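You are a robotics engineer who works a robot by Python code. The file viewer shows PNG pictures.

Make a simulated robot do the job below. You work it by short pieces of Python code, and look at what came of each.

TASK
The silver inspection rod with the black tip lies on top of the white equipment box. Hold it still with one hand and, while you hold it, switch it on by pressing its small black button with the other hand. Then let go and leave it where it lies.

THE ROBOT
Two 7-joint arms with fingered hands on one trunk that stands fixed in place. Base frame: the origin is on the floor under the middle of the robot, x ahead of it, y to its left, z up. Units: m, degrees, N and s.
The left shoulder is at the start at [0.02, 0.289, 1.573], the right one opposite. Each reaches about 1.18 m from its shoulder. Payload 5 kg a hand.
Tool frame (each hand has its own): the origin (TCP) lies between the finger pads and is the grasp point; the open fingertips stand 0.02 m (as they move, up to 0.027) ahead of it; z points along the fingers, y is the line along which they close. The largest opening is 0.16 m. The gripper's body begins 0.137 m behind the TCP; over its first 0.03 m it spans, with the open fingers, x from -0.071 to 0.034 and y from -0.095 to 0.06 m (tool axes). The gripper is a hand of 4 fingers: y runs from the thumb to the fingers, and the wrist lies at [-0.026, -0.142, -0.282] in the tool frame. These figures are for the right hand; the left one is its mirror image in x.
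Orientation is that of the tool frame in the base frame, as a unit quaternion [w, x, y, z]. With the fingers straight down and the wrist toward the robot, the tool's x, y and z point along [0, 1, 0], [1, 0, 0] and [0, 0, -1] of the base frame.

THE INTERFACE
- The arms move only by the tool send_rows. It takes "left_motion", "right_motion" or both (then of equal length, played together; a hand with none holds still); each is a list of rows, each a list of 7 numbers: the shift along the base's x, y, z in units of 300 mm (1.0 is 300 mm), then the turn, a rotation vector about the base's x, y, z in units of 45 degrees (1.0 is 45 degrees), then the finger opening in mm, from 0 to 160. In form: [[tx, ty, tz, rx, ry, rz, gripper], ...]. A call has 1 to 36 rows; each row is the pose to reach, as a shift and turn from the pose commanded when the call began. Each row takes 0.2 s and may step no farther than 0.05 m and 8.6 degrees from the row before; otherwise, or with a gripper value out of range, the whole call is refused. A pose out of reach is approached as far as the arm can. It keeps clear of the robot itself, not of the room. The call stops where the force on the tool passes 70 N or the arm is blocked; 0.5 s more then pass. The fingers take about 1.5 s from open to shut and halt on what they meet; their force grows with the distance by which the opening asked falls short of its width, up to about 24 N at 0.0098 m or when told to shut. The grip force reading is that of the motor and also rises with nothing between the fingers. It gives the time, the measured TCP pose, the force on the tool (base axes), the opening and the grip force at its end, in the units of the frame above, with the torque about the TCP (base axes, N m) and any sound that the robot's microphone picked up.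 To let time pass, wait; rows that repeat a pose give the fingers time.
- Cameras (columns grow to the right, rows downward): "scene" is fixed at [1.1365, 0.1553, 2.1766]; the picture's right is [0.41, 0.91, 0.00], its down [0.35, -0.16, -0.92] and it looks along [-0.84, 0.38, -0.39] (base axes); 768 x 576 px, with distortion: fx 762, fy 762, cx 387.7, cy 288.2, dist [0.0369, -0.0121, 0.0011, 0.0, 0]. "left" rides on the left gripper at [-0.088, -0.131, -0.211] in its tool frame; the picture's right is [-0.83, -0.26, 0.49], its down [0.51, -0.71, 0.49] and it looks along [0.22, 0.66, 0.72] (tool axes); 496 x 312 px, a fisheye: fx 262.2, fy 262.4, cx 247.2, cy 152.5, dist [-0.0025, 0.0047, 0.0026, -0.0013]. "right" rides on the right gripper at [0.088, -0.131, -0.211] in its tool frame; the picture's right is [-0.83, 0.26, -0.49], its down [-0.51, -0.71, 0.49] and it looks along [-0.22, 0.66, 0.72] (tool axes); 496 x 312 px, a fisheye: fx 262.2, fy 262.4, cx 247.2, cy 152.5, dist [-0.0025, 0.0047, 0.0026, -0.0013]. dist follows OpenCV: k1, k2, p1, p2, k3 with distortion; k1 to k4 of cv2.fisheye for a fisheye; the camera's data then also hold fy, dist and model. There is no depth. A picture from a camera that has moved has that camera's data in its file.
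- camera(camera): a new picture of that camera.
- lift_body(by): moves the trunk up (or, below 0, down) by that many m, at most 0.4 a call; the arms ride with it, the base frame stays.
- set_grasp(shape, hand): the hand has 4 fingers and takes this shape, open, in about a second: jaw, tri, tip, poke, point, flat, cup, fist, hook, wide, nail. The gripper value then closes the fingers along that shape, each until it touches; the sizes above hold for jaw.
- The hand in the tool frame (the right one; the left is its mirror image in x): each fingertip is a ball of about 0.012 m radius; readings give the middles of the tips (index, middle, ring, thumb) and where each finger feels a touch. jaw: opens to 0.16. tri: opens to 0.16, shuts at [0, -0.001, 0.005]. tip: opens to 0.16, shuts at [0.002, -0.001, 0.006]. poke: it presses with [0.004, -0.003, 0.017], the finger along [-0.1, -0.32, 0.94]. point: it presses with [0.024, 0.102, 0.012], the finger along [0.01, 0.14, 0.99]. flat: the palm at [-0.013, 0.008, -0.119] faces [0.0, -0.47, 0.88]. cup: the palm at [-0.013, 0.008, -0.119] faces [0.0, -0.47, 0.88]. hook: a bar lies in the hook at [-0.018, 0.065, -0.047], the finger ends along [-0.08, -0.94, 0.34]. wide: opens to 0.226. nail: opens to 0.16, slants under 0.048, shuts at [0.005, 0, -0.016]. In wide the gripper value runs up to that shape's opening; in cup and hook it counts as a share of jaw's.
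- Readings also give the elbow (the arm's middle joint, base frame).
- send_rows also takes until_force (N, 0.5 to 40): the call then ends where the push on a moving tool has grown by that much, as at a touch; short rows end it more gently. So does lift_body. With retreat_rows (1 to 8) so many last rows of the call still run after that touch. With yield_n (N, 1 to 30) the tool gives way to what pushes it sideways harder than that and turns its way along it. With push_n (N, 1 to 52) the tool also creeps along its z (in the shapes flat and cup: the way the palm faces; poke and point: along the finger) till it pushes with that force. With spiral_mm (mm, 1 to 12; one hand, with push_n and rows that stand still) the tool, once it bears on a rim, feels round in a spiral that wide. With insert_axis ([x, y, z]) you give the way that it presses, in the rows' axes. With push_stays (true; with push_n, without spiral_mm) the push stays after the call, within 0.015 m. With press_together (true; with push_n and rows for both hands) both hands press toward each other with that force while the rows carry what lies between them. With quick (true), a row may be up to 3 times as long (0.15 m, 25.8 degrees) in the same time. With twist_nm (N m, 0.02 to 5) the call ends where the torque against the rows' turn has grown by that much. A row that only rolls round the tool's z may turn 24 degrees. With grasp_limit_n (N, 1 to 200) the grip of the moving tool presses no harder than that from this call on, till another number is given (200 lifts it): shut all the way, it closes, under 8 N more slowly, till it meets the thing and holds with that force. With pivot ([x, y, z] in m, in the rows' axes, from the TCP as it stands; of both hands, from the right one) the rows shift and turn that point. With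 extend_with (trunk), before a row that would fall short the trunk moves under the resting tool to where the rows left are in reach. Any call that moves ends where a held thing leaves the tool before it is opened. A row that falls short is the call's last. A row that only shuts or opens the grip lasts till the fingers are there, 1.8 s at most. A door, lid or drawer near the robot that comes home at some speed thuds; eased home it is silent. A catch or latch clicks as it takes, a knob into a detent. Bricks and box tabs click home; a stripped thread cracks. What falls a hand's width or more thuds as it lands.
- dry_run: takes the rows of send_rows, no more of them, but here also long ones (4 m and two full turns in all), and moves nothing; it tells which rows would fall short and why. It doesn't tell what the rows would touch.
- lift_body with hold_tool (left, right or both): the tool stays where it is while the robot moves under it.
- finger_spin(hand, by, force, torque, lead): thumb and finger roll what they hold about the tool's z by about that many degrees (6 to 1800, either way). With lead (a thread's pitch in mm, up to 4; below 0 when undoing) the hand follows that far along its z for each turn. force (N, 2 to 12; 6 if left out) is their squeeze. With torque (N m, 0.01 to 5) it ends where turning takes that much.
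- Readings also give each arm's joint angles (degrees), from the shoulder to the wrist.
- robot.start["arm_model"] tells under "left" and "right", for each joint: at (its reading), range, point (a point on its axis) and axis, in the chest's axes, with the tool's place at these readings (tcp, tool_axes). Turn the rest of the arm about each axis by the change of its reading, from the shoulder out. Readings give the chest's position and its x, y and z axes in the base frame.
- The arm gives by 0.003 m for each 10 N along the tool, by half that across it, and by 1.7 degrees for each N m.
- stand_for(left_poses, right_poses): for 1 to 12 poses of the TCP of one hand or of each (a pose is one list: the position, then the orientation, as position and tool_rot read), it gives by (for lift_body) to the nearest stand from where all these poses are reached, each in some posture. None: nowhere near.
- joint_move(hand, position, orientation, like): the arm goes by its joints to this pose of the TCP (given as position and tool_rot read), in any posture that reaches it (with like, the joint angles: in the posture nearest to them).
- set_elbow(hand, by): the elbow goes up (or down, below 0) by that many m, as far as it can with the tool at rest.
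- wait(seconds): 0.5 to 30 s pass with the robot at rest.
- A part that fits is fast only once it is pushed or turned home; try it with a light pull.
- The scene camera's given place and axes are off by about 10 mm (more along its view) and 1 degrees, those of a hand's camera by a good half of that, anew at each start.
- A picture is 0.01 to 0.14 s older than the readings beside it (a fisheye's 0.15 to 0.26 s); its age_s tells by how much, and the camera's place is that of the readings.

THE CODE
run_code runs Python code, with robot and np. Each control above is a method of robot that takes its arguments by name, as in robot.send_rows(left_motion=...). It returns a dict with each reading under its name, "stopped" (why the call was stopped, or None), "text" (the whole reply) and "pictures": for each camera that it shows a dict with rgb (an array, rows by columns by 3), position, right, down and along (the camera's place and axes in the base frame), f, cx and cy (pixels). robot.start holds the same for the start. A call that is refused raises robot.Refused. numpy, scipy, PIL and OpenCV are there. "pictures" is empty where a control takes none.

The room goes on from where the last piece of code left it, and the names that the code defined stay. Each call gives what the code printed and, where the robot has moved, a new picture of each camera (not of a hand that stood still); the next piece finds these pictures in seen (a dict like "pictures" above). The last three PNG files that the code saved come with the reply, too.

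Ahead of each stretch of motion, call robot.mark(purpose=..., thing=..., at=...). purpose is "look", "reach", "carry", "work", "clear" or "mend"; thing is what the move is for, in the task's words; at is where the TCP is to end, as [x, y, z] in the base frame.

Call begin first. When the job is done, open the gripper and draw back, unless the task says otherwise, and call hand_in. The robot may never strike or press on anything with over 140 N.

Request:
begin()

```text
The code runs in /workdir/runs/start0.
time: 0.0
left_position: [0.5097, 0.6048, 1.95]
left_tool_rot: [0.0, 0.707, 0.707, 0.001]
left_force: [-0.5, -0.3, 0.0]
left_wrist_torque: [-0.01, 0.0, -0.01]
left_finger_gap: 0.1595
left_grip_force: 0.1
left_shape: jaw
left_fingertips: [[-0.011, 0.0911, 0.0053], [0.0187, 0.0916, 0.0062], [0.0479, 0.0922, 0.0007], [0.0004, -0.0933, 0.0022]]
left_joint angles: [154.3, 1.6, -87.4, 47.4, -112.7, 105.4, 128.4]
left_elbow: [0.2149, 0.3372, 1.975]
right_position: [0.5038, 0.0616, 1.9293]
right_tool_rot: [0.001, 0.706, 0.708, -0.001]
right_force: [0.0, -0.2, -0.2]
right_wrist_torque: [-0.01, 0.05, 0.0]
right_finger_gap: 0.1597
right_grip_force: 0.1
right_shape: jaw
right_fingertips: [[0.0115, 0.0912, 0.0053], [-0.0189, 0.0913, 0.0057], [-0.0479, 0.093, -0.0001], [0.0006, -0.0935, 0.0034]]
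right_joint angles: [153.0, 3.6, 89.7, 57.4, 111.4, 104.5, -123.5]
right_elbow: [0.2251, -0.2844, 1.972]
trunk travel left (down, up): [-0.575, 0.115]
chest position: [0.0096, 0.0037, 1.5738]
chest axes: [[1.0, 0.0, -0.0055], [0.0, 1.0, -0.003], [0.0055, 0.003, 1.0]]
at 0 s; pictures: scene, right, left
```

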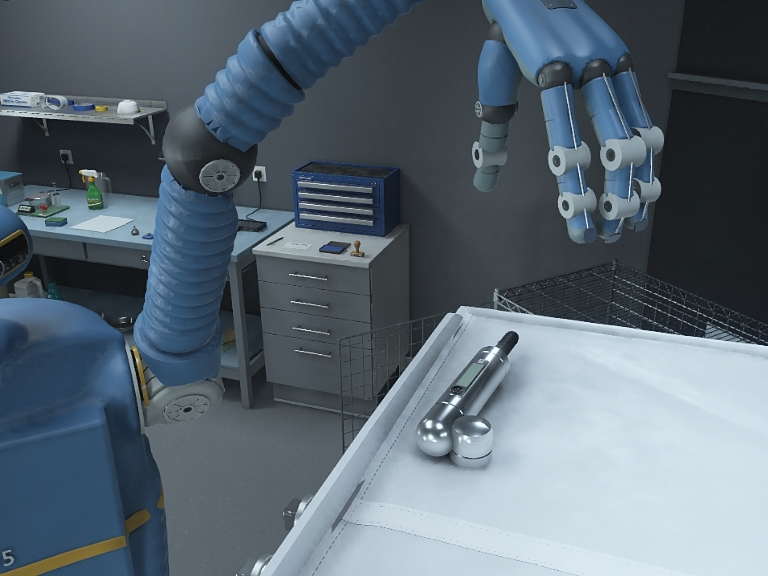

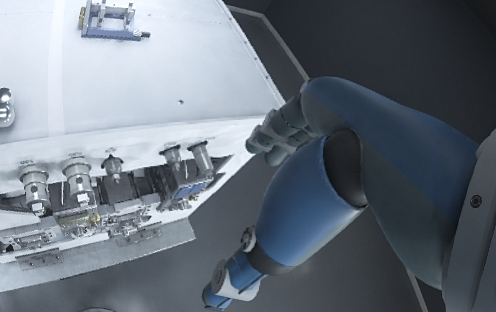

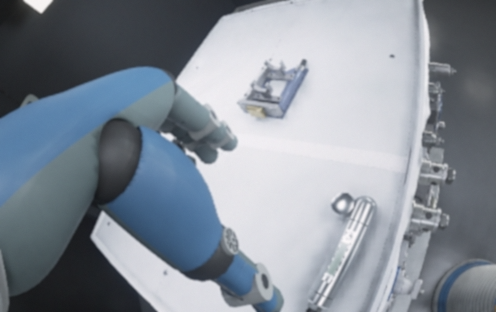

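```python
import cv2, numpy as np
from PIL import Image
S=robot.start
print(S.keys())
for k,p in S['pictures'].items():
    print(k,{a:(b if a!='rgb' else b.shape) for a,b in p.items()})
print(S['arm_model'])
def crop(p,x0,y0,x1,y1,s,name):
    im=p['rgb'][y0:y1,x0:x1]
    im=cv2.resize(im,None,fx=s,fy=s,interpolation=cv2.INTER_CUBIC)
    Image.fromarray(im).save(name)
crop(S['pictures']['scene'],390,310,550,490,6,'a.png')
crop(S['pictures']['left'],280,170,420,312,6,'b.png')
crop(S['pictures']['right'],0,0,300,312,3,'c.png')
```

```text
dict_keys(['stopped', 'text', 'time', 'left_position', 'left_tool_rot', 'left_force', 'left_wrist_torque', 'left_finger_gap', 'left_grip_force', 'left_shape', 'left_fingertips', 'left_joint angles', 'left_elbow', 'right_position', 'right_tool_rot', 'right_force', 'right_wrist_torque', 'right_finger_gap', 'right_grip_force', 'right_shape', 'right_fingertips', 'right_joint angles', 'right_elbow', 'trunk travel left (down, up)', 'chest position', 'chest axes', 'pictures', 'arm_model'])
scene {'position': array([1.1365, 0.1553, 2.1766]), 'right': array([0.4119, 0.9112, 0.    ]), 'down': array([ 0.3535, -0.1598, -0.9217]), 'along': array([-0.8399,  0.3796, -0.388 ]), 'f': 762.0, 'cx': 387.7, 'cy': 288.2, 'fy': 762.0, 'dist': array([ 0.0369, -0.0121,  0.0011,  0.    ,  0.    ]), 'model': 'radial', 'age_s': 0.05, 'rgb': (576, 768, 3)}
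right {'position': array([0.3722, 0.1495, 2.1404]), 'right': array([ 0.2612, -0.8339,  0.4863]), 'down': array([-0.708 , -0.508 , -0.4906]), 'along': array([ 0.6561, -0.2162, -0.7231]), 'f': 262.2, 'cx': 247.2, 'cy': 152.5, 'fy': 262.4, 'dist': array([-0.0025,  0.0047,  0.0026, -0.0013]), 'model': 'fisheye', 'age_s': 0.231, 'rgb': (312, 496, 3)}
left {'position': array([0.3791, 0.5169, 2.161 ]), 'right': array([-0.2588, -0.8351, -0.4854]), 'down': array([-0.7108,  0.5049, -0.4896]), 'along': array([ 0.654 ,  0.2184, -0.7243]), 'f': 262.2, 'cx': 247.2, 'cy': 152.5, 'fy': 262.4, 'dist': array([-0.0025,  0.0047,  0.0026, -0.0013]), 'model': 'fisheye', 'age_s': 0.184, 'rgb': (312, 496, 3)}
{'left': {'at': [154.26, 1.6, -87.37, 47.42, -112.69, 105.39, 128.42], 'range': [[-66.0, 170.0], [-23.0, 147.0], [-147.0, 147.0], [2.0, 144.0], [-164.0, 164.0], [-115.0, 115.0], [-172.0, 172.0]], 'point': [[0.0113, 0.2035, 0.0016], [0.0113, 0.2844, 0.0018], [0.0689, 0.2878, 0.123], [0.2042, 0.3303, 0.4042], [0.2557, 0.4069, 0.5048], [0.3432, 0.6181, 0.6676], [0.3768, 0.6184, 0.6241]], 'axis': [[0.0, -1.0, -0.003], [-0.9032, -0.0013, 0.4293], [-0.4291, -0.0252, -0.9029], [-0.9028, 0.0445, 0.4278], [-0.312, -0.7525, -0.5801], [-0.6214, 0.6235, -0.4745], [-0.6101, -0.0051, 0.7923]], 'slides': [False, False, False, False, False, False, False], 'tcp': [0.4886, 0.5934, 0.387], 'tool_axes': [[-0.001, 1.0, 0.0056], [0.9999, 0.0009, 0.0104], [0.0104, 0.0057, -0.9999]]}, 'right': {'at': [152.98, 3.63, 89.7, 57.42, 111.44, 104.5, -123.49], 'range': [[-66.0, 170.0], [-23.0, 147.0], [-147.0, 147.0], [2.0, 144.0], [-164.0, 164.0], [-115.0, 115.0], [-172.0, 172.0]], 'point': [[0.0113, -0.2129, 0.0004], [0.0113, -0.2938, 0.0001], [0.0715, -0.3026, 0.1197], [0.213, -0.2887, 0.4007], [0.2611, -0.2028, 0.4954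], [0.3367, 0.0232, 0.6437], [0.3702, 0.0235, 0.6001]], 'axis': [[0.0, -1.0, -0.003], [0.8934, 0.0014, -0.4493], [0.4484, -0.0659, 0.8914], [-0.8932, 0.0039, 0.4496], [0.2694, 0.8053, 0.5281], [-0.6617, 0.5533, -0.5061], [0.61, 0.0047, -0.7924]], 'slides': [False, False, False, False, False, False, False], 'tcp': [0.482, 0.0512, 0.3634], 'tool_axes': [[-0.0014, 1.0, 0.0048], [0.9999, 0.0014, 0.0103], [0.0103, 0.0049, -0.9999]]}}
at 0 s; pictures: a.png, b.png, c.png
```

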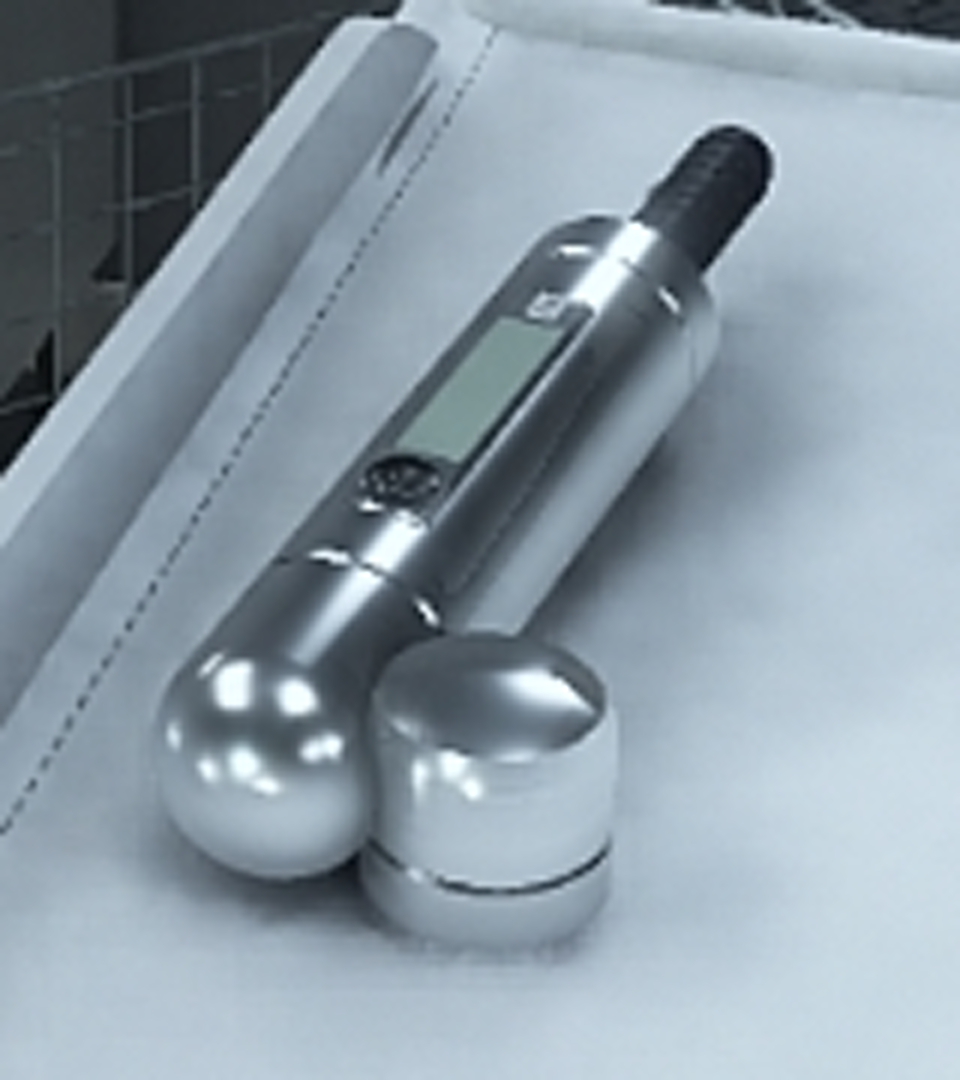

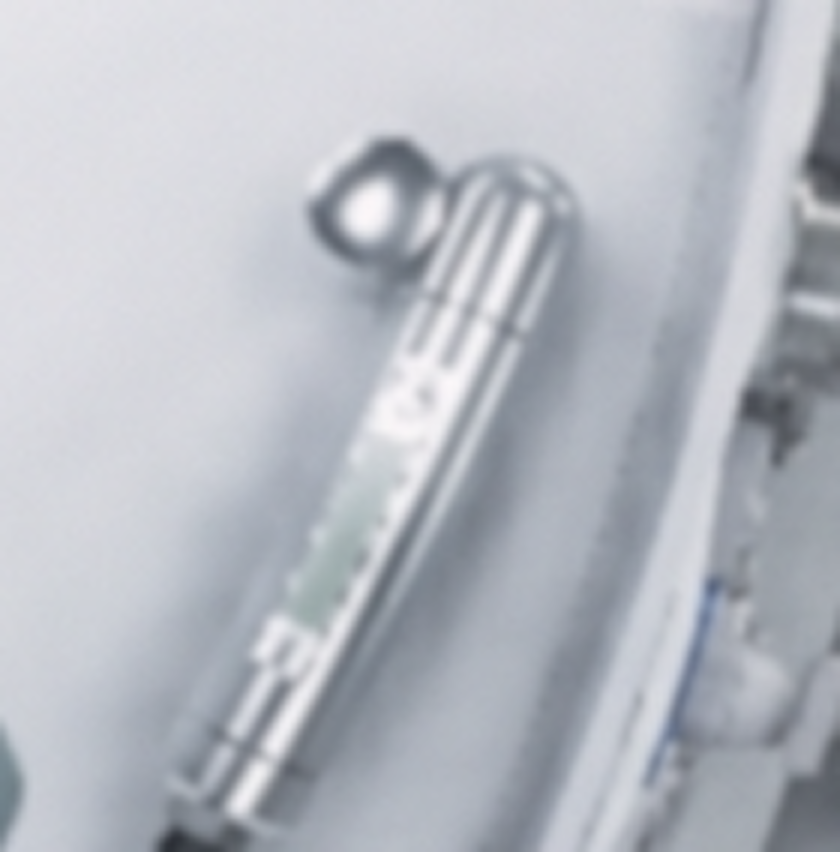

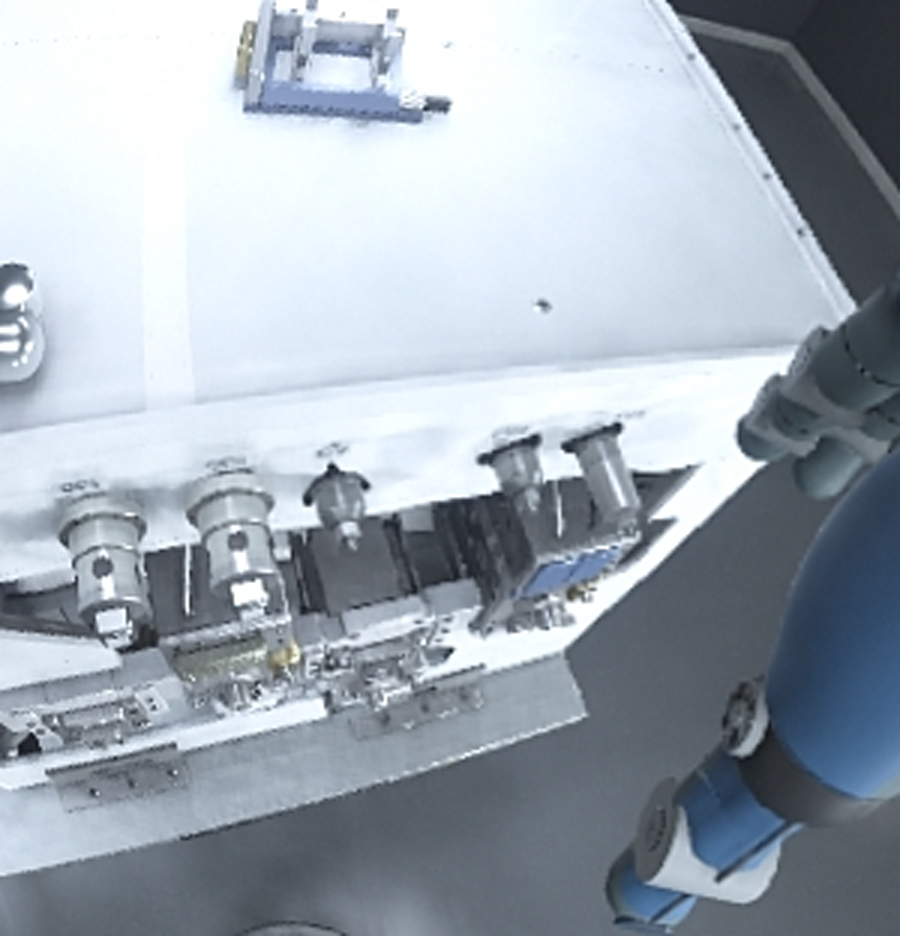

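```python
def Rc(p): return np.array([p['right'],p['down'],p['along']]).T
def Kc(p): return np.array([[p['f'],0,p['cx']],[0,p['fy'],p['cy']],[0,0,1.]])
def ray(p,u,v):
    pt=np.array([[[u,v]]],float)
    if p['model']=='fisheye': n=cv2.fisheye.undistortPoints(pt,Kc(p),np.array(p['dist'],float))[0,0]
    else: n=cv2.undistortPoints(pt,Kc(p),np.array(p['dist'],float))[0,0]
    d=Rc(p)@np.array([n[0],n[1],1.]); return np.array(p['position']),d/np.linalg.norm(d)
def proj(p,X):
    X=np.atleast_2d(np.array(X,float)); c=(X-p['position'])@Rc(p)
    if p['model']=='fisheye':
        r=np.hypot(c[:,0],c[:,1]); th=np.arctan2(r,c[:,2]); k=p['dist']
        td=th*(1+k[0]*th**2+k[1]*th**4+k[2]*th**6+k[3]*th**8)
        return np.stack([p['cx']+p['f']*td*c[:,0]/r,p['cy']+p['fy']*td*c[:,1]/r],1)
    o,_=cv2.projectPoints(c.reshape(-1,1,3),np.zeros(3),np.zeros(3),Kc(p),np.array(p['dist'],float)); return o[:,0]
def tri(*rs):
    A=np.zeros((3,3));b=np.zeros(3)
    for o,d in rs:
        M=np.eye(3)-np.outer(d,d);A+=M;b+=M@o
    X=np.linalg.solve(A,b)
    return X,[np.linalg.norm(np.cross(X-o,d)) for o,d in rs]
def onz(r,z):
    o,d=r; return o+d*(z-o[2])/d[2]
P=S['pictures']; sc=P['scene']; L=P['left']; Rr=P['right']
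def cs(x,y): return (390+(x+.5)/6-.5,310+(y+.5)/6-.5)
def cl(x,y): return (280+(x+.5)/6-.5,170+(y+.5)/6-.5)
pts={'button':((400,480),(412,402)),'disp':((478,388),(345,535)),'label':((548,304),(283,650)),'ball':((272,765),(510,222)),'cyltop':((490,690),(372,200)),'dispnear':((430,455),(382,445)),'dispfar':((528,322),(305,622))}
for k,(a,b) in pts.items():
    print(k,tri(ray(sc,*cs(*a)),ray(L,*cl(*b))))
from scipy.spatial.transform import Rotation as Rot
def Rq(q): return Rot.from_quat([q[1],q[2],q[3],q[0]]).as_matrix()
Rl=Rq(S['left_tool_rot'])
tips=np.array(S['left_position'])+np.array(S['left_fingertips'])@Rl.T
print(tips,proj(sc,tips),proj(L,tips))
crop(sc,440,100,700,270,4,'a.png')
crop(L,0,0,496,312,2.5,'b.png')
```

```text
button (array([0.4914916 , 0.53235166, 1.74087751]), [np.float64(0.0012349730837337028), np.float64(0.0012349730837339144)])
disp (array([0.46698259, 0.56332129, 1.74082349]), [np.float64(0.001350187620828779), np.float64(0.0013501876208287928)])
label (array([0.44573751, 0.59070009, 1.74264374]), [np.float64(0.000622574166715785), np.float64(0.0006225741667156785)])
ball (array([0.53165646, 0.48467954, 1.71581602]), [np.float64(0.0008485683449295727), np.float64(0.0008485683449293657)])
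cyltop (array([0.55184394, 0.51690722, 1.73487788]), [np.float64(0.0012363898535271269), np.float64(0.0012363898535270395)])
dispnear (array([0.48454277, 0.54375744, 1.74000336]), [np.float64(0.002165175070208736), np.float64(0.0021651750702088627)])
dispfar (array([0.45035522, 0.58291713, 1.74250187]), [np.float64(0.00021769480997161844), np.float64(0.00021769480997168667)])
[[0.60080742 0.59380742 1.94481331]
 [0.60130866 0.62350866 1.94395602]
 [0.60190085 0.65270085 1.94949816]
 [0.4164032  0.6052032  1.9476686 ]] [[581.16916869 238.72868705]
 [607.32505909 235.4596821 ]
 [633.21667806 225.97705266]
 [487.71302373 186.36442931]] [[233.49465572 141.87212066]
 [214.23400048 154.21873903]
 [193.41550323 163.31961293]
 [271.01376268 297.36727903]]
at 0 s; pictures: a.png, b.png
```

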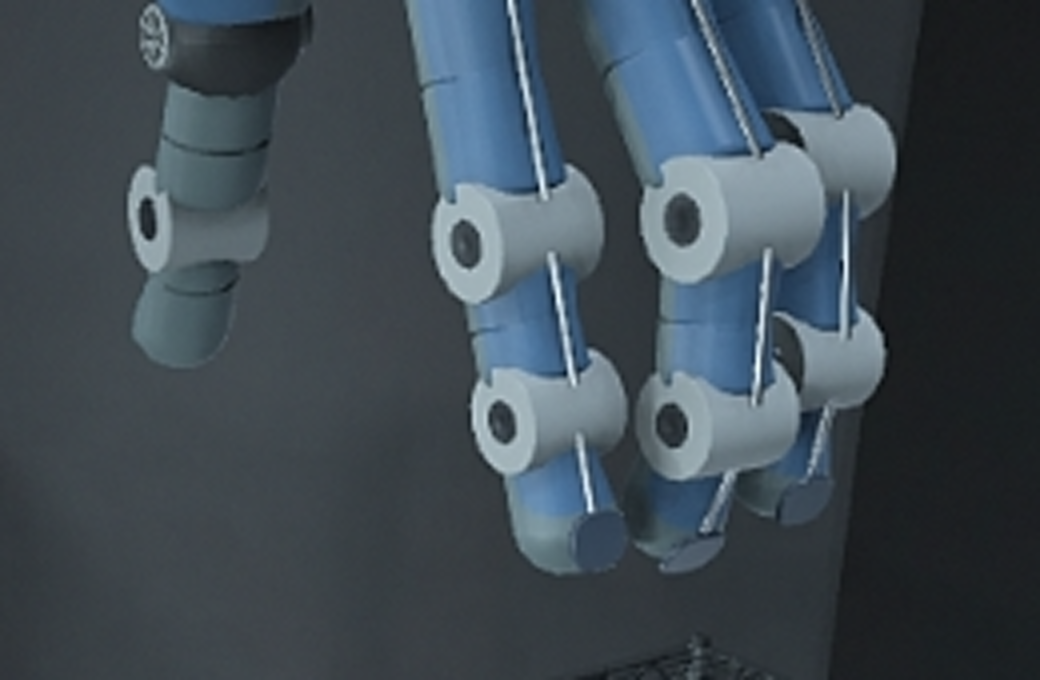

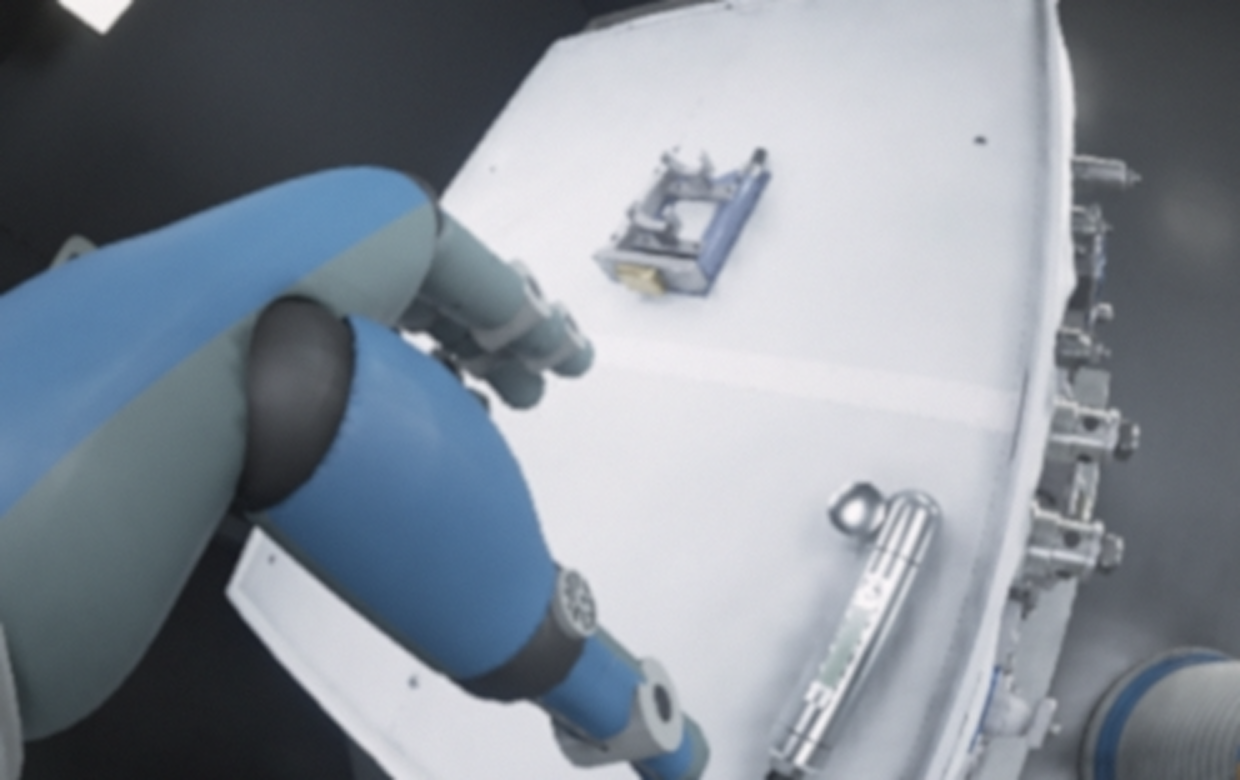

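```python
def ortho(p,z,x0=0.25,x1=0.75,y0=0.25,y1=0.85,res=0.001):
    xs=np.arange(x1,x0,-res); ys=np.arange(y1,y0,-res)
    X,Y=np.meshgrid(xs,ys,indexing='ij')
    uv=proj(p,np.stack([X.ravel(),Y.ravel(),np.full(X.size,z)],1)).reshape(X.shape+(2,)).astype(np.float32)
    im=cv2.remap(p['rgb'],uv[...,0],uv[...,1],cv2.INTER_CUBIC).copy()
    for x in np.arange(np.ceil(x0/0.05)*0.05,x1,0.05):
        r=int(round((x1-x)/res)); cv2.line(im,(0,r),(8,r),(255,0,0),1); cv2.putText(im,'%.2f'%x,(10,r+4),0,0.35,(255,0,0),1)
        for y in np.arange(np.ceil(y0/0.05)*0.05,y1,0.05):
            c=int(round((y1-y)/res)); cv2.circle(im,(c,r),1,(255,0,0),-1)
    for y in np.arange(np.ceil(y0/0.05)*0.05,y1,0.05):
        c=int(round((y1-y)/res)); cv2.putText(im,'%.2f'%y,(c-12,12),0,0.35,(255,0,0),1)
    return im
a=np.hstack([ortho(sc,1.70),ortho(L,1.70)]); b=np.hstack([ortho(Rr,1.70),ortho(L,1.72)])
Image.fromarray(np.vstack([a,b])).save('a.png')
for nm,c in {'tip':(735,160),'bodyend':(655,275),'seam':(640,320),'ball':(272,765)}.items(): print(nm,onz(ray(sc,*cs(*c)),1.72))
print('cyl base front',onz(ray(sc,*cs(487,950)),1.70))
```

```text
tip [0.36819413 0.68568638 1.72      ]
bodyend [0.40775239 0.64010461 1.72      ]
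seam [0.42357463 0.62656906 1.72      ]
ball [0.53688155 0.48088162 1.72      ]
cyl base front [0.57528056 0.5029339  1.7       ]
at 0 s; pictures: a.png
```

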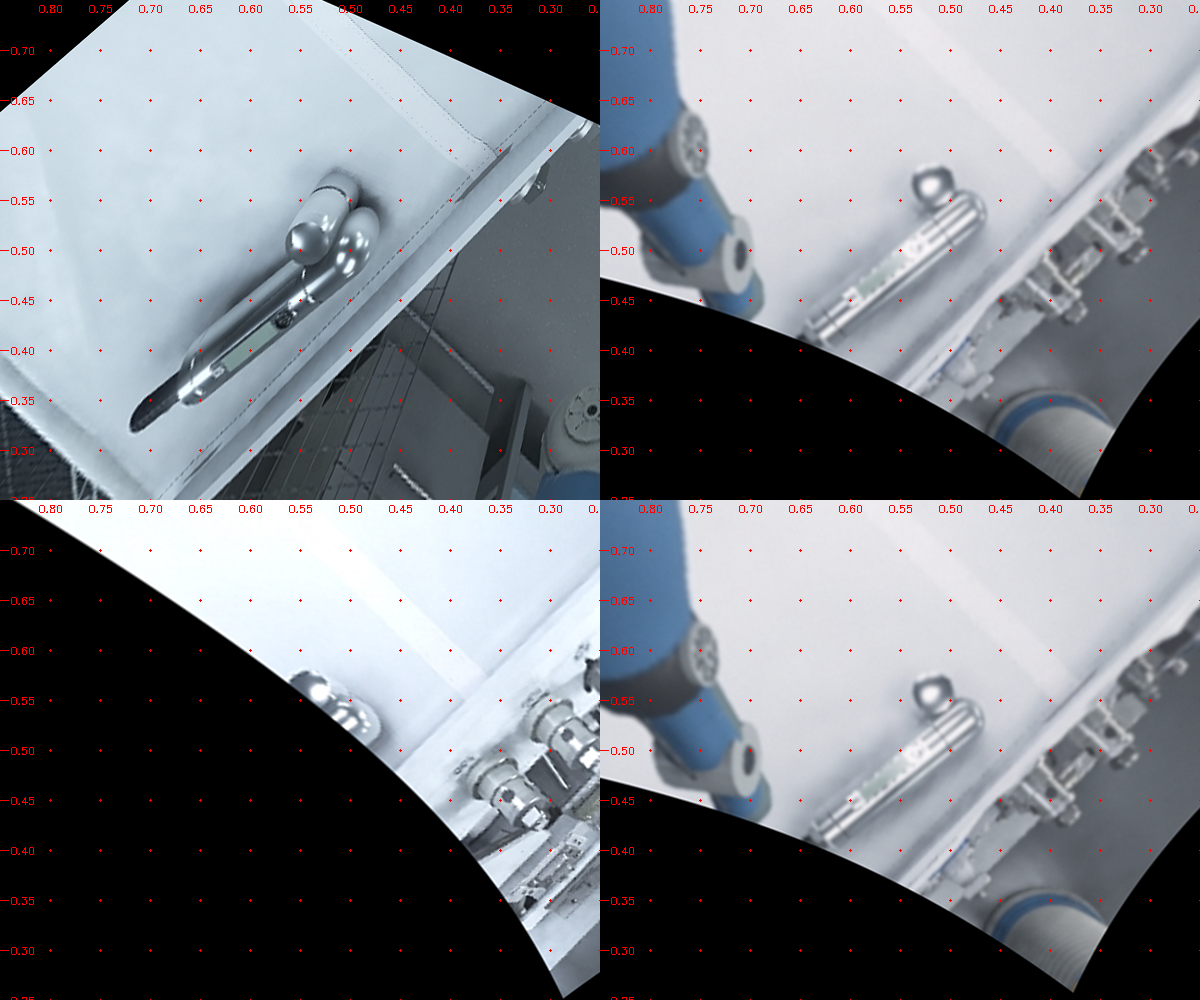

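```python
def qR(R):
    q=Rot.from_matrix(R).as_quat(); return [q[3],q[0],q[1],q[2]]
R0=np.array([[0,1,0],[1,0,0],[0,0,-1.]]).T
def ori(yaw,pitch=0,roll=0):
    # pitch>0: wrist goes lower/back (tool z leans toward +y tool); roll about tool y
    return Rot.from_euler('z',yaw,degrees=True).as_matrix()@R0@Rot.from_euler('x',-pitch,degrees=True).as_matrix()@Rot.from_euler('y',roll,degrees=True).as_matrix()
def row(p0,Ra,p,R,g):
    return list((np.array(p)-p0)/0.3)+list(Rot.from_matrix(R@Ra.T).as_rotvec()/np.radians(45))+[g]
B=np.array([0.4915,0.5324,1.741]); es=np.array([-0.63,0.777,0]); en=np.array([0.777,0.63,0])
pl0=np.array(S['left_position']); pr0=np.array(S['right_position']); Rl0=Rq(S['left_tool_rot']); Rr0=Rq(S['right_tool_rot'])
G=B+0.08*es; G[2]=1.725
pk=np.array([0.004,-0.003,0.017])
for roll in (0,-8):
  RL=ori(39,0,roll)
  print('left x,z',RL[:,0],RL[:,2],'cam',G+RL@[-0.088,-0.131,-0.211])
  for yaw,pit in ((70,19),(80,19),(80,28),(90,28)):
    RR=ori(yaw,pit); pr=B-RR@pk
    d=robot.dry_run(left_motion=[row(pl0,Rl0,G+[0,0,0.08],RL,70),row(pl0,Rl0,G,RL,60),row(pl0,Rl0,G,RL,40),row(pl0,Rl0,G,RL,40)],
        right_motion=[row(pr0,Rr0,pr+[0,-0.12,0.12],RR,0),row(pr0,Rr0,pr+[0,-0.12,0.12],RR,0),row(pr0,Rr0,pr+[0,0,0.04],RR,0),row(pr0,Rr0,pr,RR,0)])
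    print(roll,yaw,pit,'finger',(RR@[-0.1,-0.32,0.94]).round(2),'cam',(pr+RR@[0.088,-0.131,-0.211]).round(3),'wrist d',np.linalg.norm(pr+RR@[-0.026,-0.142,-0.282]-[0.02,-0.289,1.573]).round(3)); print(d['text'])
```

```text
left x,z [-0.62932039  0.77714596  0.        ] [ 0.  0. -1.] cam [0.39467407 0.44373018 1.936     ]
0 70 19 finger [ 0.1  -0.03 -0.99] cam [0.346 0.378 1.915] wrist d 0.835
right hand would fall short: row 3, 4 (row 3: joint 2, 7 at its end (1 is at the shoulder); short by 0.072 m and 1.0 degrees; the last pose is in reach with the trunk moved by 0.1 m; with extend_with the robot looks for a place from which the rows are in reach)
left fingertips at the last pose, as now bent (base frame): [[0.517, 0.641, 1.721], [0.499, 0.665, 1.72], [0.481, 0.689, 1.726], [0.367, 0.534, 1.723]]
right fingertips at the last pose, as now bent (base frame): [[0.511, 0.614, 1.784], [0.54, 0.604, 1.783], [0.567, 0.594, 1.789], [0.462, 0.446, 1.726]]
0 80 19 finger [ 0.1  -0.01 -0.99] cam [0.375 0.355 1.915] wrist d 0.852
right hand would fall short: row 1, 2, 3, 4 (row 1: joint 7 at its end (1 is at the shoulder); short by 0.044 m and 10.0 degrees; the last pose is in reach with the trunk moved by 0.1 m; with extend_with the robot looks for a place from which the rows are in reach)
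left fingertips at the last pose, as now bent (base frame): [[0.517, 0.641, 1.721], [0.499, 0.665, 1.72], [0.481, 0.689, 1.726], [0.367, 0.534, 1.723]]
right fingertips at the last pose, as now bent (base frame): [[0.497, 0.616, 1.784], [0.526, 0.612, 1.783], [0.555, 0.606, 1.789], [0.477, 0.442, 1.726]]
0 80 28 finger [ 0.13  0.14 -0.98] cam [0.371 0.33  1.882] wrist d 0.808
right hand would fall short: row 1, 2, 3, 4 (row 1: joint 7 at its end (1 is at the shoulder); short by 0.019 m and 5.0 degrees; another posture of the arm reaches the last pose; with extend_with the robot looks for a place from which the rows are in reach)
left fingertips at the last pose, as now bent (base frame): [[0.517, 0.641, 1.721], [0.499, 0.665, 1.72], [0.481, 0.689, 1.726], [0.367, 0.534, 1.723]]
right fingertips at the last pose, as now bent (base frame): [[0.495, 0.609, 1.797], [0.525, 0.605, 1.796], [0.553, 0.598, 1.802], [0.478, 0.446, 1.712]]
0 90 28 finger [ 0.1   0.16 -0.98] cam [0.408 0.312 1.882] wrist d 0.835
right hand would fall short: row 1, 2, 3, 4 (row 1: joint 7 at its end (1 is at the shoulder); short by 0.058 m and 15.0 degrees; another posture of the arm reaches the last pose; with extend_with the robot looks for a place from which the rows are in reach)
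left fingertips at the last pose, as now bent (base frame): [[0.517, 0.641, 1.721], [0.499, 0.665, 1.72], [0.481, 0.689, 1.726], [0.367, 0.534, 1.723]]
right fingertips at the last pose, as now bent (base frame): [[0.482, 0.609, 1.797], [0.512, 0.61, 1.796], [0.541, 0.608, 1.802], [0.493, 0.445, 1.712]]
left x,z [-0.62319589  0.76958283 -0.1391731 ] [ 0.08758447 -0.10815781 -0.99026807] cam [0.37565479 0.46721704 1.9461938 ]
-8 70 19 finger [ 0.1  -0.03 -0.99] cam [0.346 0.378 1.915] wrist d 0.835
right hand would fall short: row 3, 4 (row 3: joint 2, 7 at its end (1 is at the shoulder); short by 0.072 m and 1.0 degrees; the last pose is in reach with the trunk moved by 0.1 m; with extend_with the robot looks for a place from which the rows are in reach)
left fingertips at the last pose, as now bent (base frame): [[0.517, 0.641, 1.723], [0.499, 0.665, 1.717], [0.482, 0.688, 1.719], [0.367, 0.534, 1.723]]
right fingertips at the last pose, as now bent (base frame): [[0.511, 0.614, 1.784], [0.54, 0.604, 1.783], [0.567, 0.594, 1.789], [0.462, 0.446, 1.726]]
-8 80 19 finger [ 0.1  -0.01 -0.99] cam [0.375 0.355 1.915] wrist d 0.852
right hand would fall short: row 1, 2, 3, 4 (row 1: joint 7 at its end (1 is at the shoulder); short by 0.044 m and 10.0 degrees; the last pose is in reach with the trunk moved by 0.1 m; with extend_with the robot looks for a place from which the rows are in reach)
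left fingertips at the last pose, as now bent (base frame): [[0.517, 0.641, 1.723], [0.499, 0.665, 1.717], [0.482, 0.688, 1.719], [0.367, 0.534, 1.723]]
right fingertips at the last pose, as now bent (base frame): [[0.497, 0.616, 1.784], [0.526, 0.612, 1.783], [0.555, 0.606, 1.789], [0.477, 0.442, 1.726]]
-8 80 28 finger [ 0.13  0.14 -0.98] cam [0.371 0.33  1.882] wrist d 0.808
right hand would fall short: row 1, 2, 3, 4 (row 1: joint 7 at its end (1 is at the shoulder); short by 0.019 m and 5.0 degrees; another posture of the arm reaches the last pose; with extend_with the robot looks for a place from which the rows are in reach)
left fingertips at the last pose, as now bent (base frame): [[0.517, 0.641, 1.723], [0.499, 0.665, 1.717], [0.482, 0.688, 1.719], [0.367, 0.534, 1.723]]
right fingertips at the last pose, as now bent (base frame): [[0.495, 0.609, 1.797], [0.525, 0.605, 1.796], [0.553, 0.598, 1.802], [0.478, 0.446, 1.712]]
-8 90 28 finger [ 0.1   0.16 -0.98] cam [0.408 0.312 1.882] wrist d 0.835
right hand would fall short: row 1, 2, 3, 4 (row 1: joint 7 at its end (1 is at the shoulder); short by 0.058 m and 15.0 degrees; another posture of the arm reaches the last pose; with extend_with the robot looks for a place from which the rows are in reach)
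left fingertips at the last pose, as now bent (base frame): [[0.517, 0.641, 1.723], [0.499, 0.665, 1.717], [0.482, 0.688, 1.719], [0.367, 0.534, 1.723]]
right fingertips at the last pose, as now bent (base frame): [[0.482, 0.609, 1.797], [0.512, 0.61, 1.796], [0.541, 0.608, 1.802], [0.493, 0.445, 1.712]]
at 0 s; pictures: scene
```

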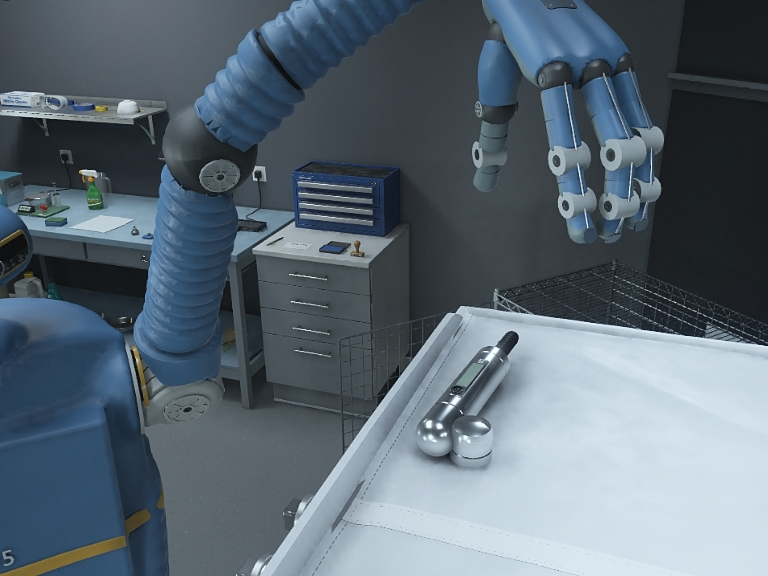

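```python
from scipy.optimize import least_squares
AM=S['arm_model']; CH=np.array(S['chest position']); CA=np.array(S['chest axes']).T
def fk(h,q,dz=0):
    m=AM[h]; R=np.eye(3); t=np.zeros(3); pts=[]
    for i in range(7):
        a=np.array(m['axis'][i]); a=a/np.linalg.norm(a); p=np.array(m['point'][i])
        pts.append(R@p+t)
        Ri=Rot.from_rotvec(a*np.radians(q[i]-m['at'][i])).as_matrix()
        t=t+R@(p-Ri@p); R=R@Ri
    w=lambda x: CA@x+CH+[0,0,dz]
    return w(R@m['tcp']+t),CA@R@np.array(m['tool_axes']).T,[w(x) for x in pts]
for h in ('left','right'):
    p,R,pts=fk(h,S[h+'_joint angles']); print(p.round(4),S[h+'_position'],R.round(3),pts[3].round(3))
def ik(h,p,R,q0,dz=0,wm=0.02):
    rg=np.array(AM[h]['range']); 
    def f(q):
        a,b,_=fk(h,q,dz)
        mar=np.minimum(q-rg[:,0],rg[:,1]-q)
        return np.r_[(a-p)*100,Rot.from_matrix(b@R.T).as_rotvec()*30,wm*np.maximum(0,20-mar)*0.3,0.0003*(q-q0)]
    s=least_squares(f,np.clip(q0,rg[:,0]+.1,rg[:,1]-.1),bounds=(rg[:,0],rg[:,1]))
    a,b,pts=fk(h,s.x,dz); mar=np.minimum(s.x-rg[:,0],rg[:,1]-s.x)
    return s.x,np.linalg.norm(a-p),np.degrees(Rot.from_matrix(b@R.T).magnitude()),mar.min(),pts
qr0=np.array(S['right_joint angles']); ql0=np.array(S['left_joint angles'])
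for dz in (0,0.1):
  for yaw in (50,60,70,80):
    for pit,roll in ((19,0),(28,0),(19,-15),(19,15)):
        RR=ori(yaw,pit,roll); q,e,ea,m,pts=ik('right',B-RR@pk,RR,qr0,dz)
        print(dz,yaw,pit,roll,q.round(0),'err %.3f %.1f mar %.0f'%(e,ea,m),'elb',pts[3].round(2),'cam',(B+RR@([0.088,-0.131,-0.211]-pk)).round(2))
  for roll in (0,-8):
    q,e,ea,m,pts=ik('left',G,ori(39,0,roll),ql0,dz); print('L',dz,roll,q.round(0),e,ea,m,pts[3].round(2))
```

```text
[0.4999 0.5984 1.9568] [0.5097, 0.6048, 1.95] [[-0.001  1.     0.005]
 [ 1.     0.001  0.003]
 [ 0.003  0.005 -1.   ]] [0.216 0.335 1.976]
[0.4936 0.0561 1.9346] [0.5038, 0.0616, 1.9293] [[-0.001  1.     0.006]
 [ 1.     0.001  0.001]
 [ 0.001  0.006 -1.   ]] [ 0.225 -0.284  1.974]
0 50 19 0 [ 139.  -23.   90.   55.  104.   50. -138.] err 0.015 2.6 mar 0 elb [ 0.28 -0.08  1.87] cam [0.3  0.44 1.91]
0 50 28 0 [ 138.  -21.   90.   62.   91.   46. -126.] err 0.000 0.0 mar 2 elb [ 0.29 -0.09  1.88] cam [0.29 0.42 1.88]
0 50 19 -15 [ 143.  -23.   90.   61.   93.   54. -133.] err 0.036 6.3 mar 0 elb [ 0.26 -0.08  1.89] cam [0.26 0.48 1.89]
0 50 19 15 [ 133.  -22.   90.   50.  117.   46. -146.] err 0.000 0.0 mar 1 elb [ 0.31 -0.09  1.85] cam [0.35 0.39 1.93]
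0 60 19 0 [ 136.  -23.   90.   51.  114.   47. -155.] err 0.010 1.7 mar 0 elb [ 0.3  -0.08  1.86] cam [0.32 0.41 1.91]
0 60 28 0 [ 135.  -19.   90.   61.  100.   39. -142.] err 0.000 0.0 mar 4 elb [ 0.31 -0.11  1.86] cam [0.31 0.38 1.88]
0 60 19 -15 [ 141.  -23.   90.   58.   99.   50. -145.] err 0.023 3.9 mar 0 elb [ 0.27 -0.08  1.88] cam [0.28 0.44 1.89]
0 60 19 15 [ 130.  -23.   90.   44.  130.   47. -166.] err 0.002 0.3 mar 0 elb [ 0.32 -0.08  1.83] cam [0.37 0.37 1.93]
0 70 19 0 [ 133.  -23.   92.   47.  123.   47. -172.] err 0.009 1.7 mar 0 elb [ 0.31 -0.08  1.84] cam [0.35 0.38 1.91]
0 70 28 0 [ 125.  -19.  100.   58.  102.   42. -160.] err 0.000 0.0 mar 4 elb [ 0.36 -0.11  1.82] cam [0.34 0.35 1.88]
0 70 19 -15 [ 138.  -23.   90.   55.  108.   46. -161.] err 0.013 2.2 mar 0 elb [ 0.28 -0.08  1.87] cam [0.3  0.41 1.89]
0 70 19 15 [ 119.  -23.  108.   44.  113.   54. -172.] err 0.013 2.9 mar 0 elb [ 0.36 -0.09  1.78] cam [0.4  0.35 1.93]
0 80 19 0 [ 118.  -23.  114.   51.   97.   55. -172.] err 0.020 5.7 mar 0 elb [ 0.37 -0.09  1.78] cam [0.37 0.35 1.91]
0 80 28 0 [ 112.  -21.  117.   57.   90.   51. -172.] err 0.007 2.5 mar 0 elb [ 0.39 -0.1   1.74] cam [0.37 0.33 1.88]
0 80 19 -15 [ 129.  -23.  101.   53.  101.   50. -172.] err 0.010 2.3 mar 0 elb [ 0.32 -0.08  1.83] cam [0.32 0.37 1.89]
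0 80 19 15 [ 111.  -23.  121.   49.   99.   58. -172.] err 0.032 8.8 mar 0 elb [ 0.39 -0.09  1.73] cam [0.44 0.34 1.93]
L 0 0 [ 116.  -17. -126.  106.  -96.  102.  123.] 6.18775700708906e-06 0.00031846989607534954 6.453855646844005 [0.4  0.19 1.79]
L 0 -8 [ 123.  -16. -119.  107.  -97.  101.  125.] 6.116800657132784e-06 0.00047809615980757766 6.766139256375183 [0.38 0.19 1.82]
0.1 50 19 0 [ 131.  -23.   90.   63.   90.   49. -128.] err 0.006 1.0 mar 0 elb [ 0.32 -0.08  1.93] cam [0.3  0.44 1.91]
0.1 50 28 0 [ 129.  -20.   90.   73.   72.   47. -112.] err 0.000 0.0 mar 3 elb [ 0.34 -0.1   1.93] cam [0.29 0.42 1.88]
0.1 50 19 -15 [ 134.  -23.   90.   70.   79.   56. -123.] err 0.032 5.4 mar 0 elb [ 0.31 -0.08  1.95] cam [0.26 0.48 1.89]
0.1 50 19 15 [ 125.  -19.   90.   64.   99.   41. -132.] err 0.000 0.0 mar 4 elb [ 0.36 -0.11  1.91] cam [0.35 0.39 1.93]
0.1 60 19 0 [ 128.  -23.   90.   60.   99.   45. -145.] err 0.000 0.0 mar 0 elb [ 0.33 -0.09  1.92] cam [0.32 0.41 1.91]
0.1 60 28 0 [ 126.  -17.   90.   73.   79.   38. -126.] err 0.000 0.0 mar 6 elb [ 0.36 -0.12  1.92] cam [0.31 0.38 1.88]
0.1 60 19 -15 [ 133.  -23.   90.   67.   84.   50. -134.] err 0.017 2.8 mar 0 elb [ 0.31 -0.08  1.94] cam [0.28 0.44 1.89]
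0.1 60 19 15 [ 120.  -19.   93.   58.  110.   42. -154.] err 0.000 0.0 mar 4 elb [ 0.38 -0.11  1.88] cam [0.37 0.37 1.93]
0.1 70 19 0 [ 120.  -22.   98.   56.  101.   47. -162.] err 0.000 0.0 mar 1 elb [ 0.36 -0.09  1.88] cam [0.35 0.38 1.91]
0.1 70 28 0 [ 123.  -16.   90.   70.   94.   32. -148.] err 0.000 0.0 mar 7 elb [ 0.37 -0.13  1.9 ] cam [0.34 0.35 1.88]
0.1 70 19 -15 [ 131.  -23.   90.   63.   92.   45. -150.] err 0.005 0.7 mar 0 elb [ 0.32 -0.08  1.93] cam [0.3  0.41 1.89]
0.1 70 19 15 [ 110.  -23.  108.   49.  106.   52. -172.] err 0.001 0.1 mar 0 elb [ 0.39 -0.08  1.82] cam [0.4  0.35 1.93]
0.1 80 19 0 [ 109.  -23.  111.   57.   91.   54. -172.] err 0.008 2.7 mar 0 elb [ 0.39 -0.09  1.82] cam [0.37 0.35 1.91]
0.1 80 28 0 [ 110.  -17.  104.   64.   96.   41. -172.] err 0.000 0.0 mar 0 elb [ 0.41 -0.12  1.82] cam [0.37 0.33 1.88]
0.1 80 19 -15 [ 123.  -22.   96.   61.   95.   45. -167.] err 0.000 0.0 mar 1 elb [ 0.35 -0.09  1.9 ] cam [0.32 0.37 1.89]
0.1 80 19 15 [ 101.  -23.  119.   55.   92.   57. -172.] err 0.022 6.8 mar 0 elb [ 0.41 -0.09  1.77] cam [0.44 0.34 1.93]
L 0.1 0 [ 105.  -17. -126.  118.  -88.  103.  117.] 6.460179575446534e-06 0.0003571523087667906 6.067393942516457 [0.44 0.18 1.81]
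L 0.1 -8 [ 112.  -16. -119.  119.  -89.  101.  118.] 6.4001104705642036e-06 0.0005384057515976197 6.503334628858028 [0.42 0.19 1.86]
at 0 s; pictures: none, as the robot has not moved
```

```python
def ik3(h,p,R,q0,j3,dz=0):
    def f(x):
        q=np.r_[x[:2],j3,x[2:]]; a,b,_=fk(h,q,dz)
        return np.r_[(a-p)*100,Rot.from_matrix(b@R.T).as_rotvec()*30]
    s=least_squares(f,np.r_[q0[:2],q0[3:]]); q=np.r_[s.x[:2],j3,s.x[2:]]
    rg=np.array(AM[h]['range']); mar=np.minimum(q-rg[:,0],rg[:,1]-q)
    return q,s.cost,mar.min(),fk(h,q,dz)[2]
for dz in (0,0.08):
 for pit,roll in ((0,0),(10,0),(10,-8),(20,-8)):
  q=ql0.copy()
  for j3 in (-30,-50,-70,-90,-110):
    q1,c,m,pts=ik3('left',G,ori(39,pit,roll),q,j3,dz); print(dz,pit,roll,q1.round(0),'%.3f mar %.0f'%(c,m),pts[3].round(2),pts[5].round(2))
for pit,roll in ((0,0),(10,0),(10,-8)):
    d=robot.dry_run(left_motion=[row(pl0,Rl0,G+[0,0,0.08],ori(39,pit,roll),70),row(pl0,Rl0,G,ori(39,pit,roll),60)]); print(d['text'], [k for k in d])
```

```text
0 0 0 [ 193.    3.  -30.  106. -198.   48.  195.] 0.000 mar -34 [-0.05  0.33  2.02] [0.31 0.53 2.01]
0 0 0 [ 179.  -14.  -50.  106. -160.   48.  163.] 0.000 mar -9 [0.05 0.2  2.01] [0.31 0.53 2.01]
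0 0 0 [ 163.  -23.  -70.  106. -135.   59.  143.] 0.000 mar -0 [0.16 0.14 1.98] [0.31 0.53 2.01]
0 0 0 [ 146.  -26.  -90.  106. -119.   72.  132.] 0.000 mar -3 [0.26 0.12 1.92] [0.31 0.53 2.01]
0 0 0 [ 129.  -23. -110.  106. -106.   88.  126.] 0.000 mar -0 [0.34 0.14 1.85] [0.31 0.53 2.01]
0 10 0 [ 198.   -1.  -30.  115. -203.   35.  200.] 0.000 mar -39 [-0.09  0.3   2.01] [0.28 0.5  1.98]
0 10 0 [ 182.  -19.  -50.  115. -152.   37.  156.] 0.000 mar -12 [0.03 0.17 2.01] [0.28 0.5  1.98]
0 10 0 [ 165.  -28.  -70.  115. -125.   50.  134.] 0.000 mar -5 [0.14 0.11 1.97] [0.28 0.5  1.98]
0 10 0 [ 148.  -31.  -90.  115. -110.   64.  125.] 0.000 mar -8 [0.24 0.09 1.91] [0.28 0.5  1.98]
0 10 0 [ 130.  -28. -110.  115. -100.   81.  120.] 0.000 mar -5 [0.33 0.11 1.85] [0.28 0.5  1.98]
0 10 -8 [ 202.    5.  -30.  115. -203.   35.  201.] 0.000 mar -39 [-0.12  0.35  2.  ] [0.25 0.53 1.97]
0 10 -8 [ 186.  -14.  -50.  115. -148.   37.  153.] 0.000 mar -16 [-0.    0.2   2.01] [0.25 0.53 1.97]
0 10 -8 [ 168.  -24.  -70.  115. -121.   52.  132.] 0.000 mar -1 [0.12 0.13 1.98] [0.25 0.53 1.97]
0 10 -8 [ 150.  -27.  -90.  115. -107.   69.  124.] 0.000 mar -4 [0.23 0.12 1.93] [0.25 0.53 1.97]
0 10 -8 [ 131.  -24. -110.  115.  -96.   86.  120.] 0.000 mar -1 [0.33 0.13 1.86] [0.25 0.53 1.97]
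0 20 -8 [ 207.    4.  -30.  124. -216.   22.  212.] 0.000 mar -52 [-0.15  0.34  1.99] [0.22 0.5  1.94]
0 20 -8 [ 189.  -18.  -50.  124. -131.   27.  135.] 0.000 mar -19 [-0.02  0.18  2.01] [0.22 0.5  1.94]
0 20 -8 [ 170.  -28.  -70.  124. -107.   46.  118.] 0.000 mar -5 [0.1  0.11 1.98] [0.22 0.5  1.94]
0 20 -8 [151. -31. -90. 124. -96.  64. 114.] 0.000 mar -8 [0.22 0.09 1.92] [0.22 0.5  1.94]
0 20 -8 [ 132.  -28. -110.  124.  -88.   82.  113.] 0.000 mar -5 [0.32 0.11 1.86] [0.22 0.5  1.94]
0.08 0 0 [ 193.    5.  -30.  116. -205.   38.  202.] 0.000 mar -41 [-0.05  0.35  2.09] [0.31 0.53 2.01]
0.08 0 0 [ 176.  -15.  -50.  116. -153.   38.  156.] 0.000 mar -6 [0.07 0.2  2.09] [0.31 0.53 2.01]
0.08 0 0 [ 159.  -24.  -70.  116. -125.   52.  134.] 0.000 mar -1 [0.19 0.13 2.04] [0.31 0.53 2.01]
0.08 0 0 [ 140.  -27.  -90.  116. -110.   68.  124.] 0.000 mar -4 [0.29 0.11 1.97] [0.31 0.53 2.01]
0.08 0 0 [ 122.  -24. -110.  116.  -99.   86.  120.] 0.000 mar -1 [0.37 0.13 1.89] [0.31 0.53 2.01]
0.08 10 0 [ 197.    3.  -30.  125. -217.   26.  213.] 0.000 mar -53 [-0.08  0.33  2.09] [0.28 0.5  1.98]
0.08 10 0 [ 179.  -19.  -50.  125. -139.   27.  143.] 0.000 mar -9 [0.05 0.17 2.09] [0.28 0.5  1.98]
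0.08 10 0 [ 161.  -29.  -70.  125. -112.   45.  122.] 0.000 mar -6 [0.17 0.1  2.04] [0.28 0.5  1.98]
0.08 10 0 [ 142.  -32.  -90.  125. -100.   62.  116.] 0.000 mar -9 [0.27 0.08 1.97] [0.28 0.5  1.98]
0.08 10 0 [ 122.  -29. -110.  125.  -92.   80.  114.] 0.000 mar -6 [0.36 0.1  1.88] [0.28 0.5  1.98]
0.08 10 -8 [ 204.   11.  -30.  125. -222.   27.  218.] 0.000 mar -58 [-0.13  0.39  2.07] [0.25 0.53 1.97]
0.08 10 -8 [ 184.  -13.  -50.  125. -136.   28.  140.] 0.000 mar -14 [0.02 0.21 2.1 ] [0.25 0.53 1.97]
0.08 10 -8 [ 164.  -24.  -70.  125. -109.   48.  119.] 0.000 mar -1 [0.15 0.13 2.06] [0.25 0.53 1.97]
0.08 10 -8 [144. -27. -90. 125. -97.  67. 114.] 0.000 mar -4 [0.27 0.11 1.99] [0.25 0.53 1.97]
0.08 10 -8 [ 124.  -24. -110.  125.  -88.   87.  113.] 0.000 mar -1 [0.36 0.13 1.9 ] [0.25 0.53 1.97]
0.08 20 -8 [ 208.   11.  -30.  133. -254.   20.  247.] 0.000 mar -90 [-0.16  0.39  2.05] [0.22 0.5  1.94]
0.08 20 -8 [ 186.  -16.  -50.  133. -105.   20.  108.] 0.000 mar -16 [-0.    0.19  2.09] [0.22 0.5  1.94]
0.08 20 -8 [165. -27. -70. 133. -91.  45. 102.] 0.000 mar -4 [0.14 0.11 2.05] [0.22 0.5  1.94]
0.08 20 -8 [144. -30. -90. 133. -85.  64. 103.] 0.000 mar -7 [0.26 0.09 1.98] [0.22 0.5  1.94]
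0.08 20 -8 [ 123.  -27. -110.  133.  -79.   84.  106.] 0.000 mar -4 [0.36 0.11 1.89] [0.22 0.5  1.94]
every row is in reach
left fingertips at the last pose, as now bent (base frame): [[0.517, 0.641, 1.721], [0.499, 0.665, 1.72], [0.481, 0.689, 1.726], [0.367, 0.534, 1.723]] ['stopped', 'text', 'every row is in reach', 'left fingertips at the last pose, as now bent (base frame)', 'pictures']
every row is in reach
left fingertips at the last pose, as now bent (base frame): [[0.516, 0.641, 1.737], [0.498, 0.665, 1.736], [0.48, 0.688, 1.742], [0.369, 0.535, 1.707]] ['stopped', 'text', 'every row is in reach', 'left fingertips at the last pose, as now bent (base frame)', 'pictures']
every row is in reach
left fingertips at the last pose, as now bent (base frame): [[0.517, 0.641, 1.738], [0.499, 0.665, 1.734], [0.481, 0.688, 1.736], [0.369, 0.535, 1.707]] ['stopped', 'text', 'every row is in reach', 'left fingertips at the last pose, as now bent (base frame)', 'pictures']
at 0 s; pictures: scene
```

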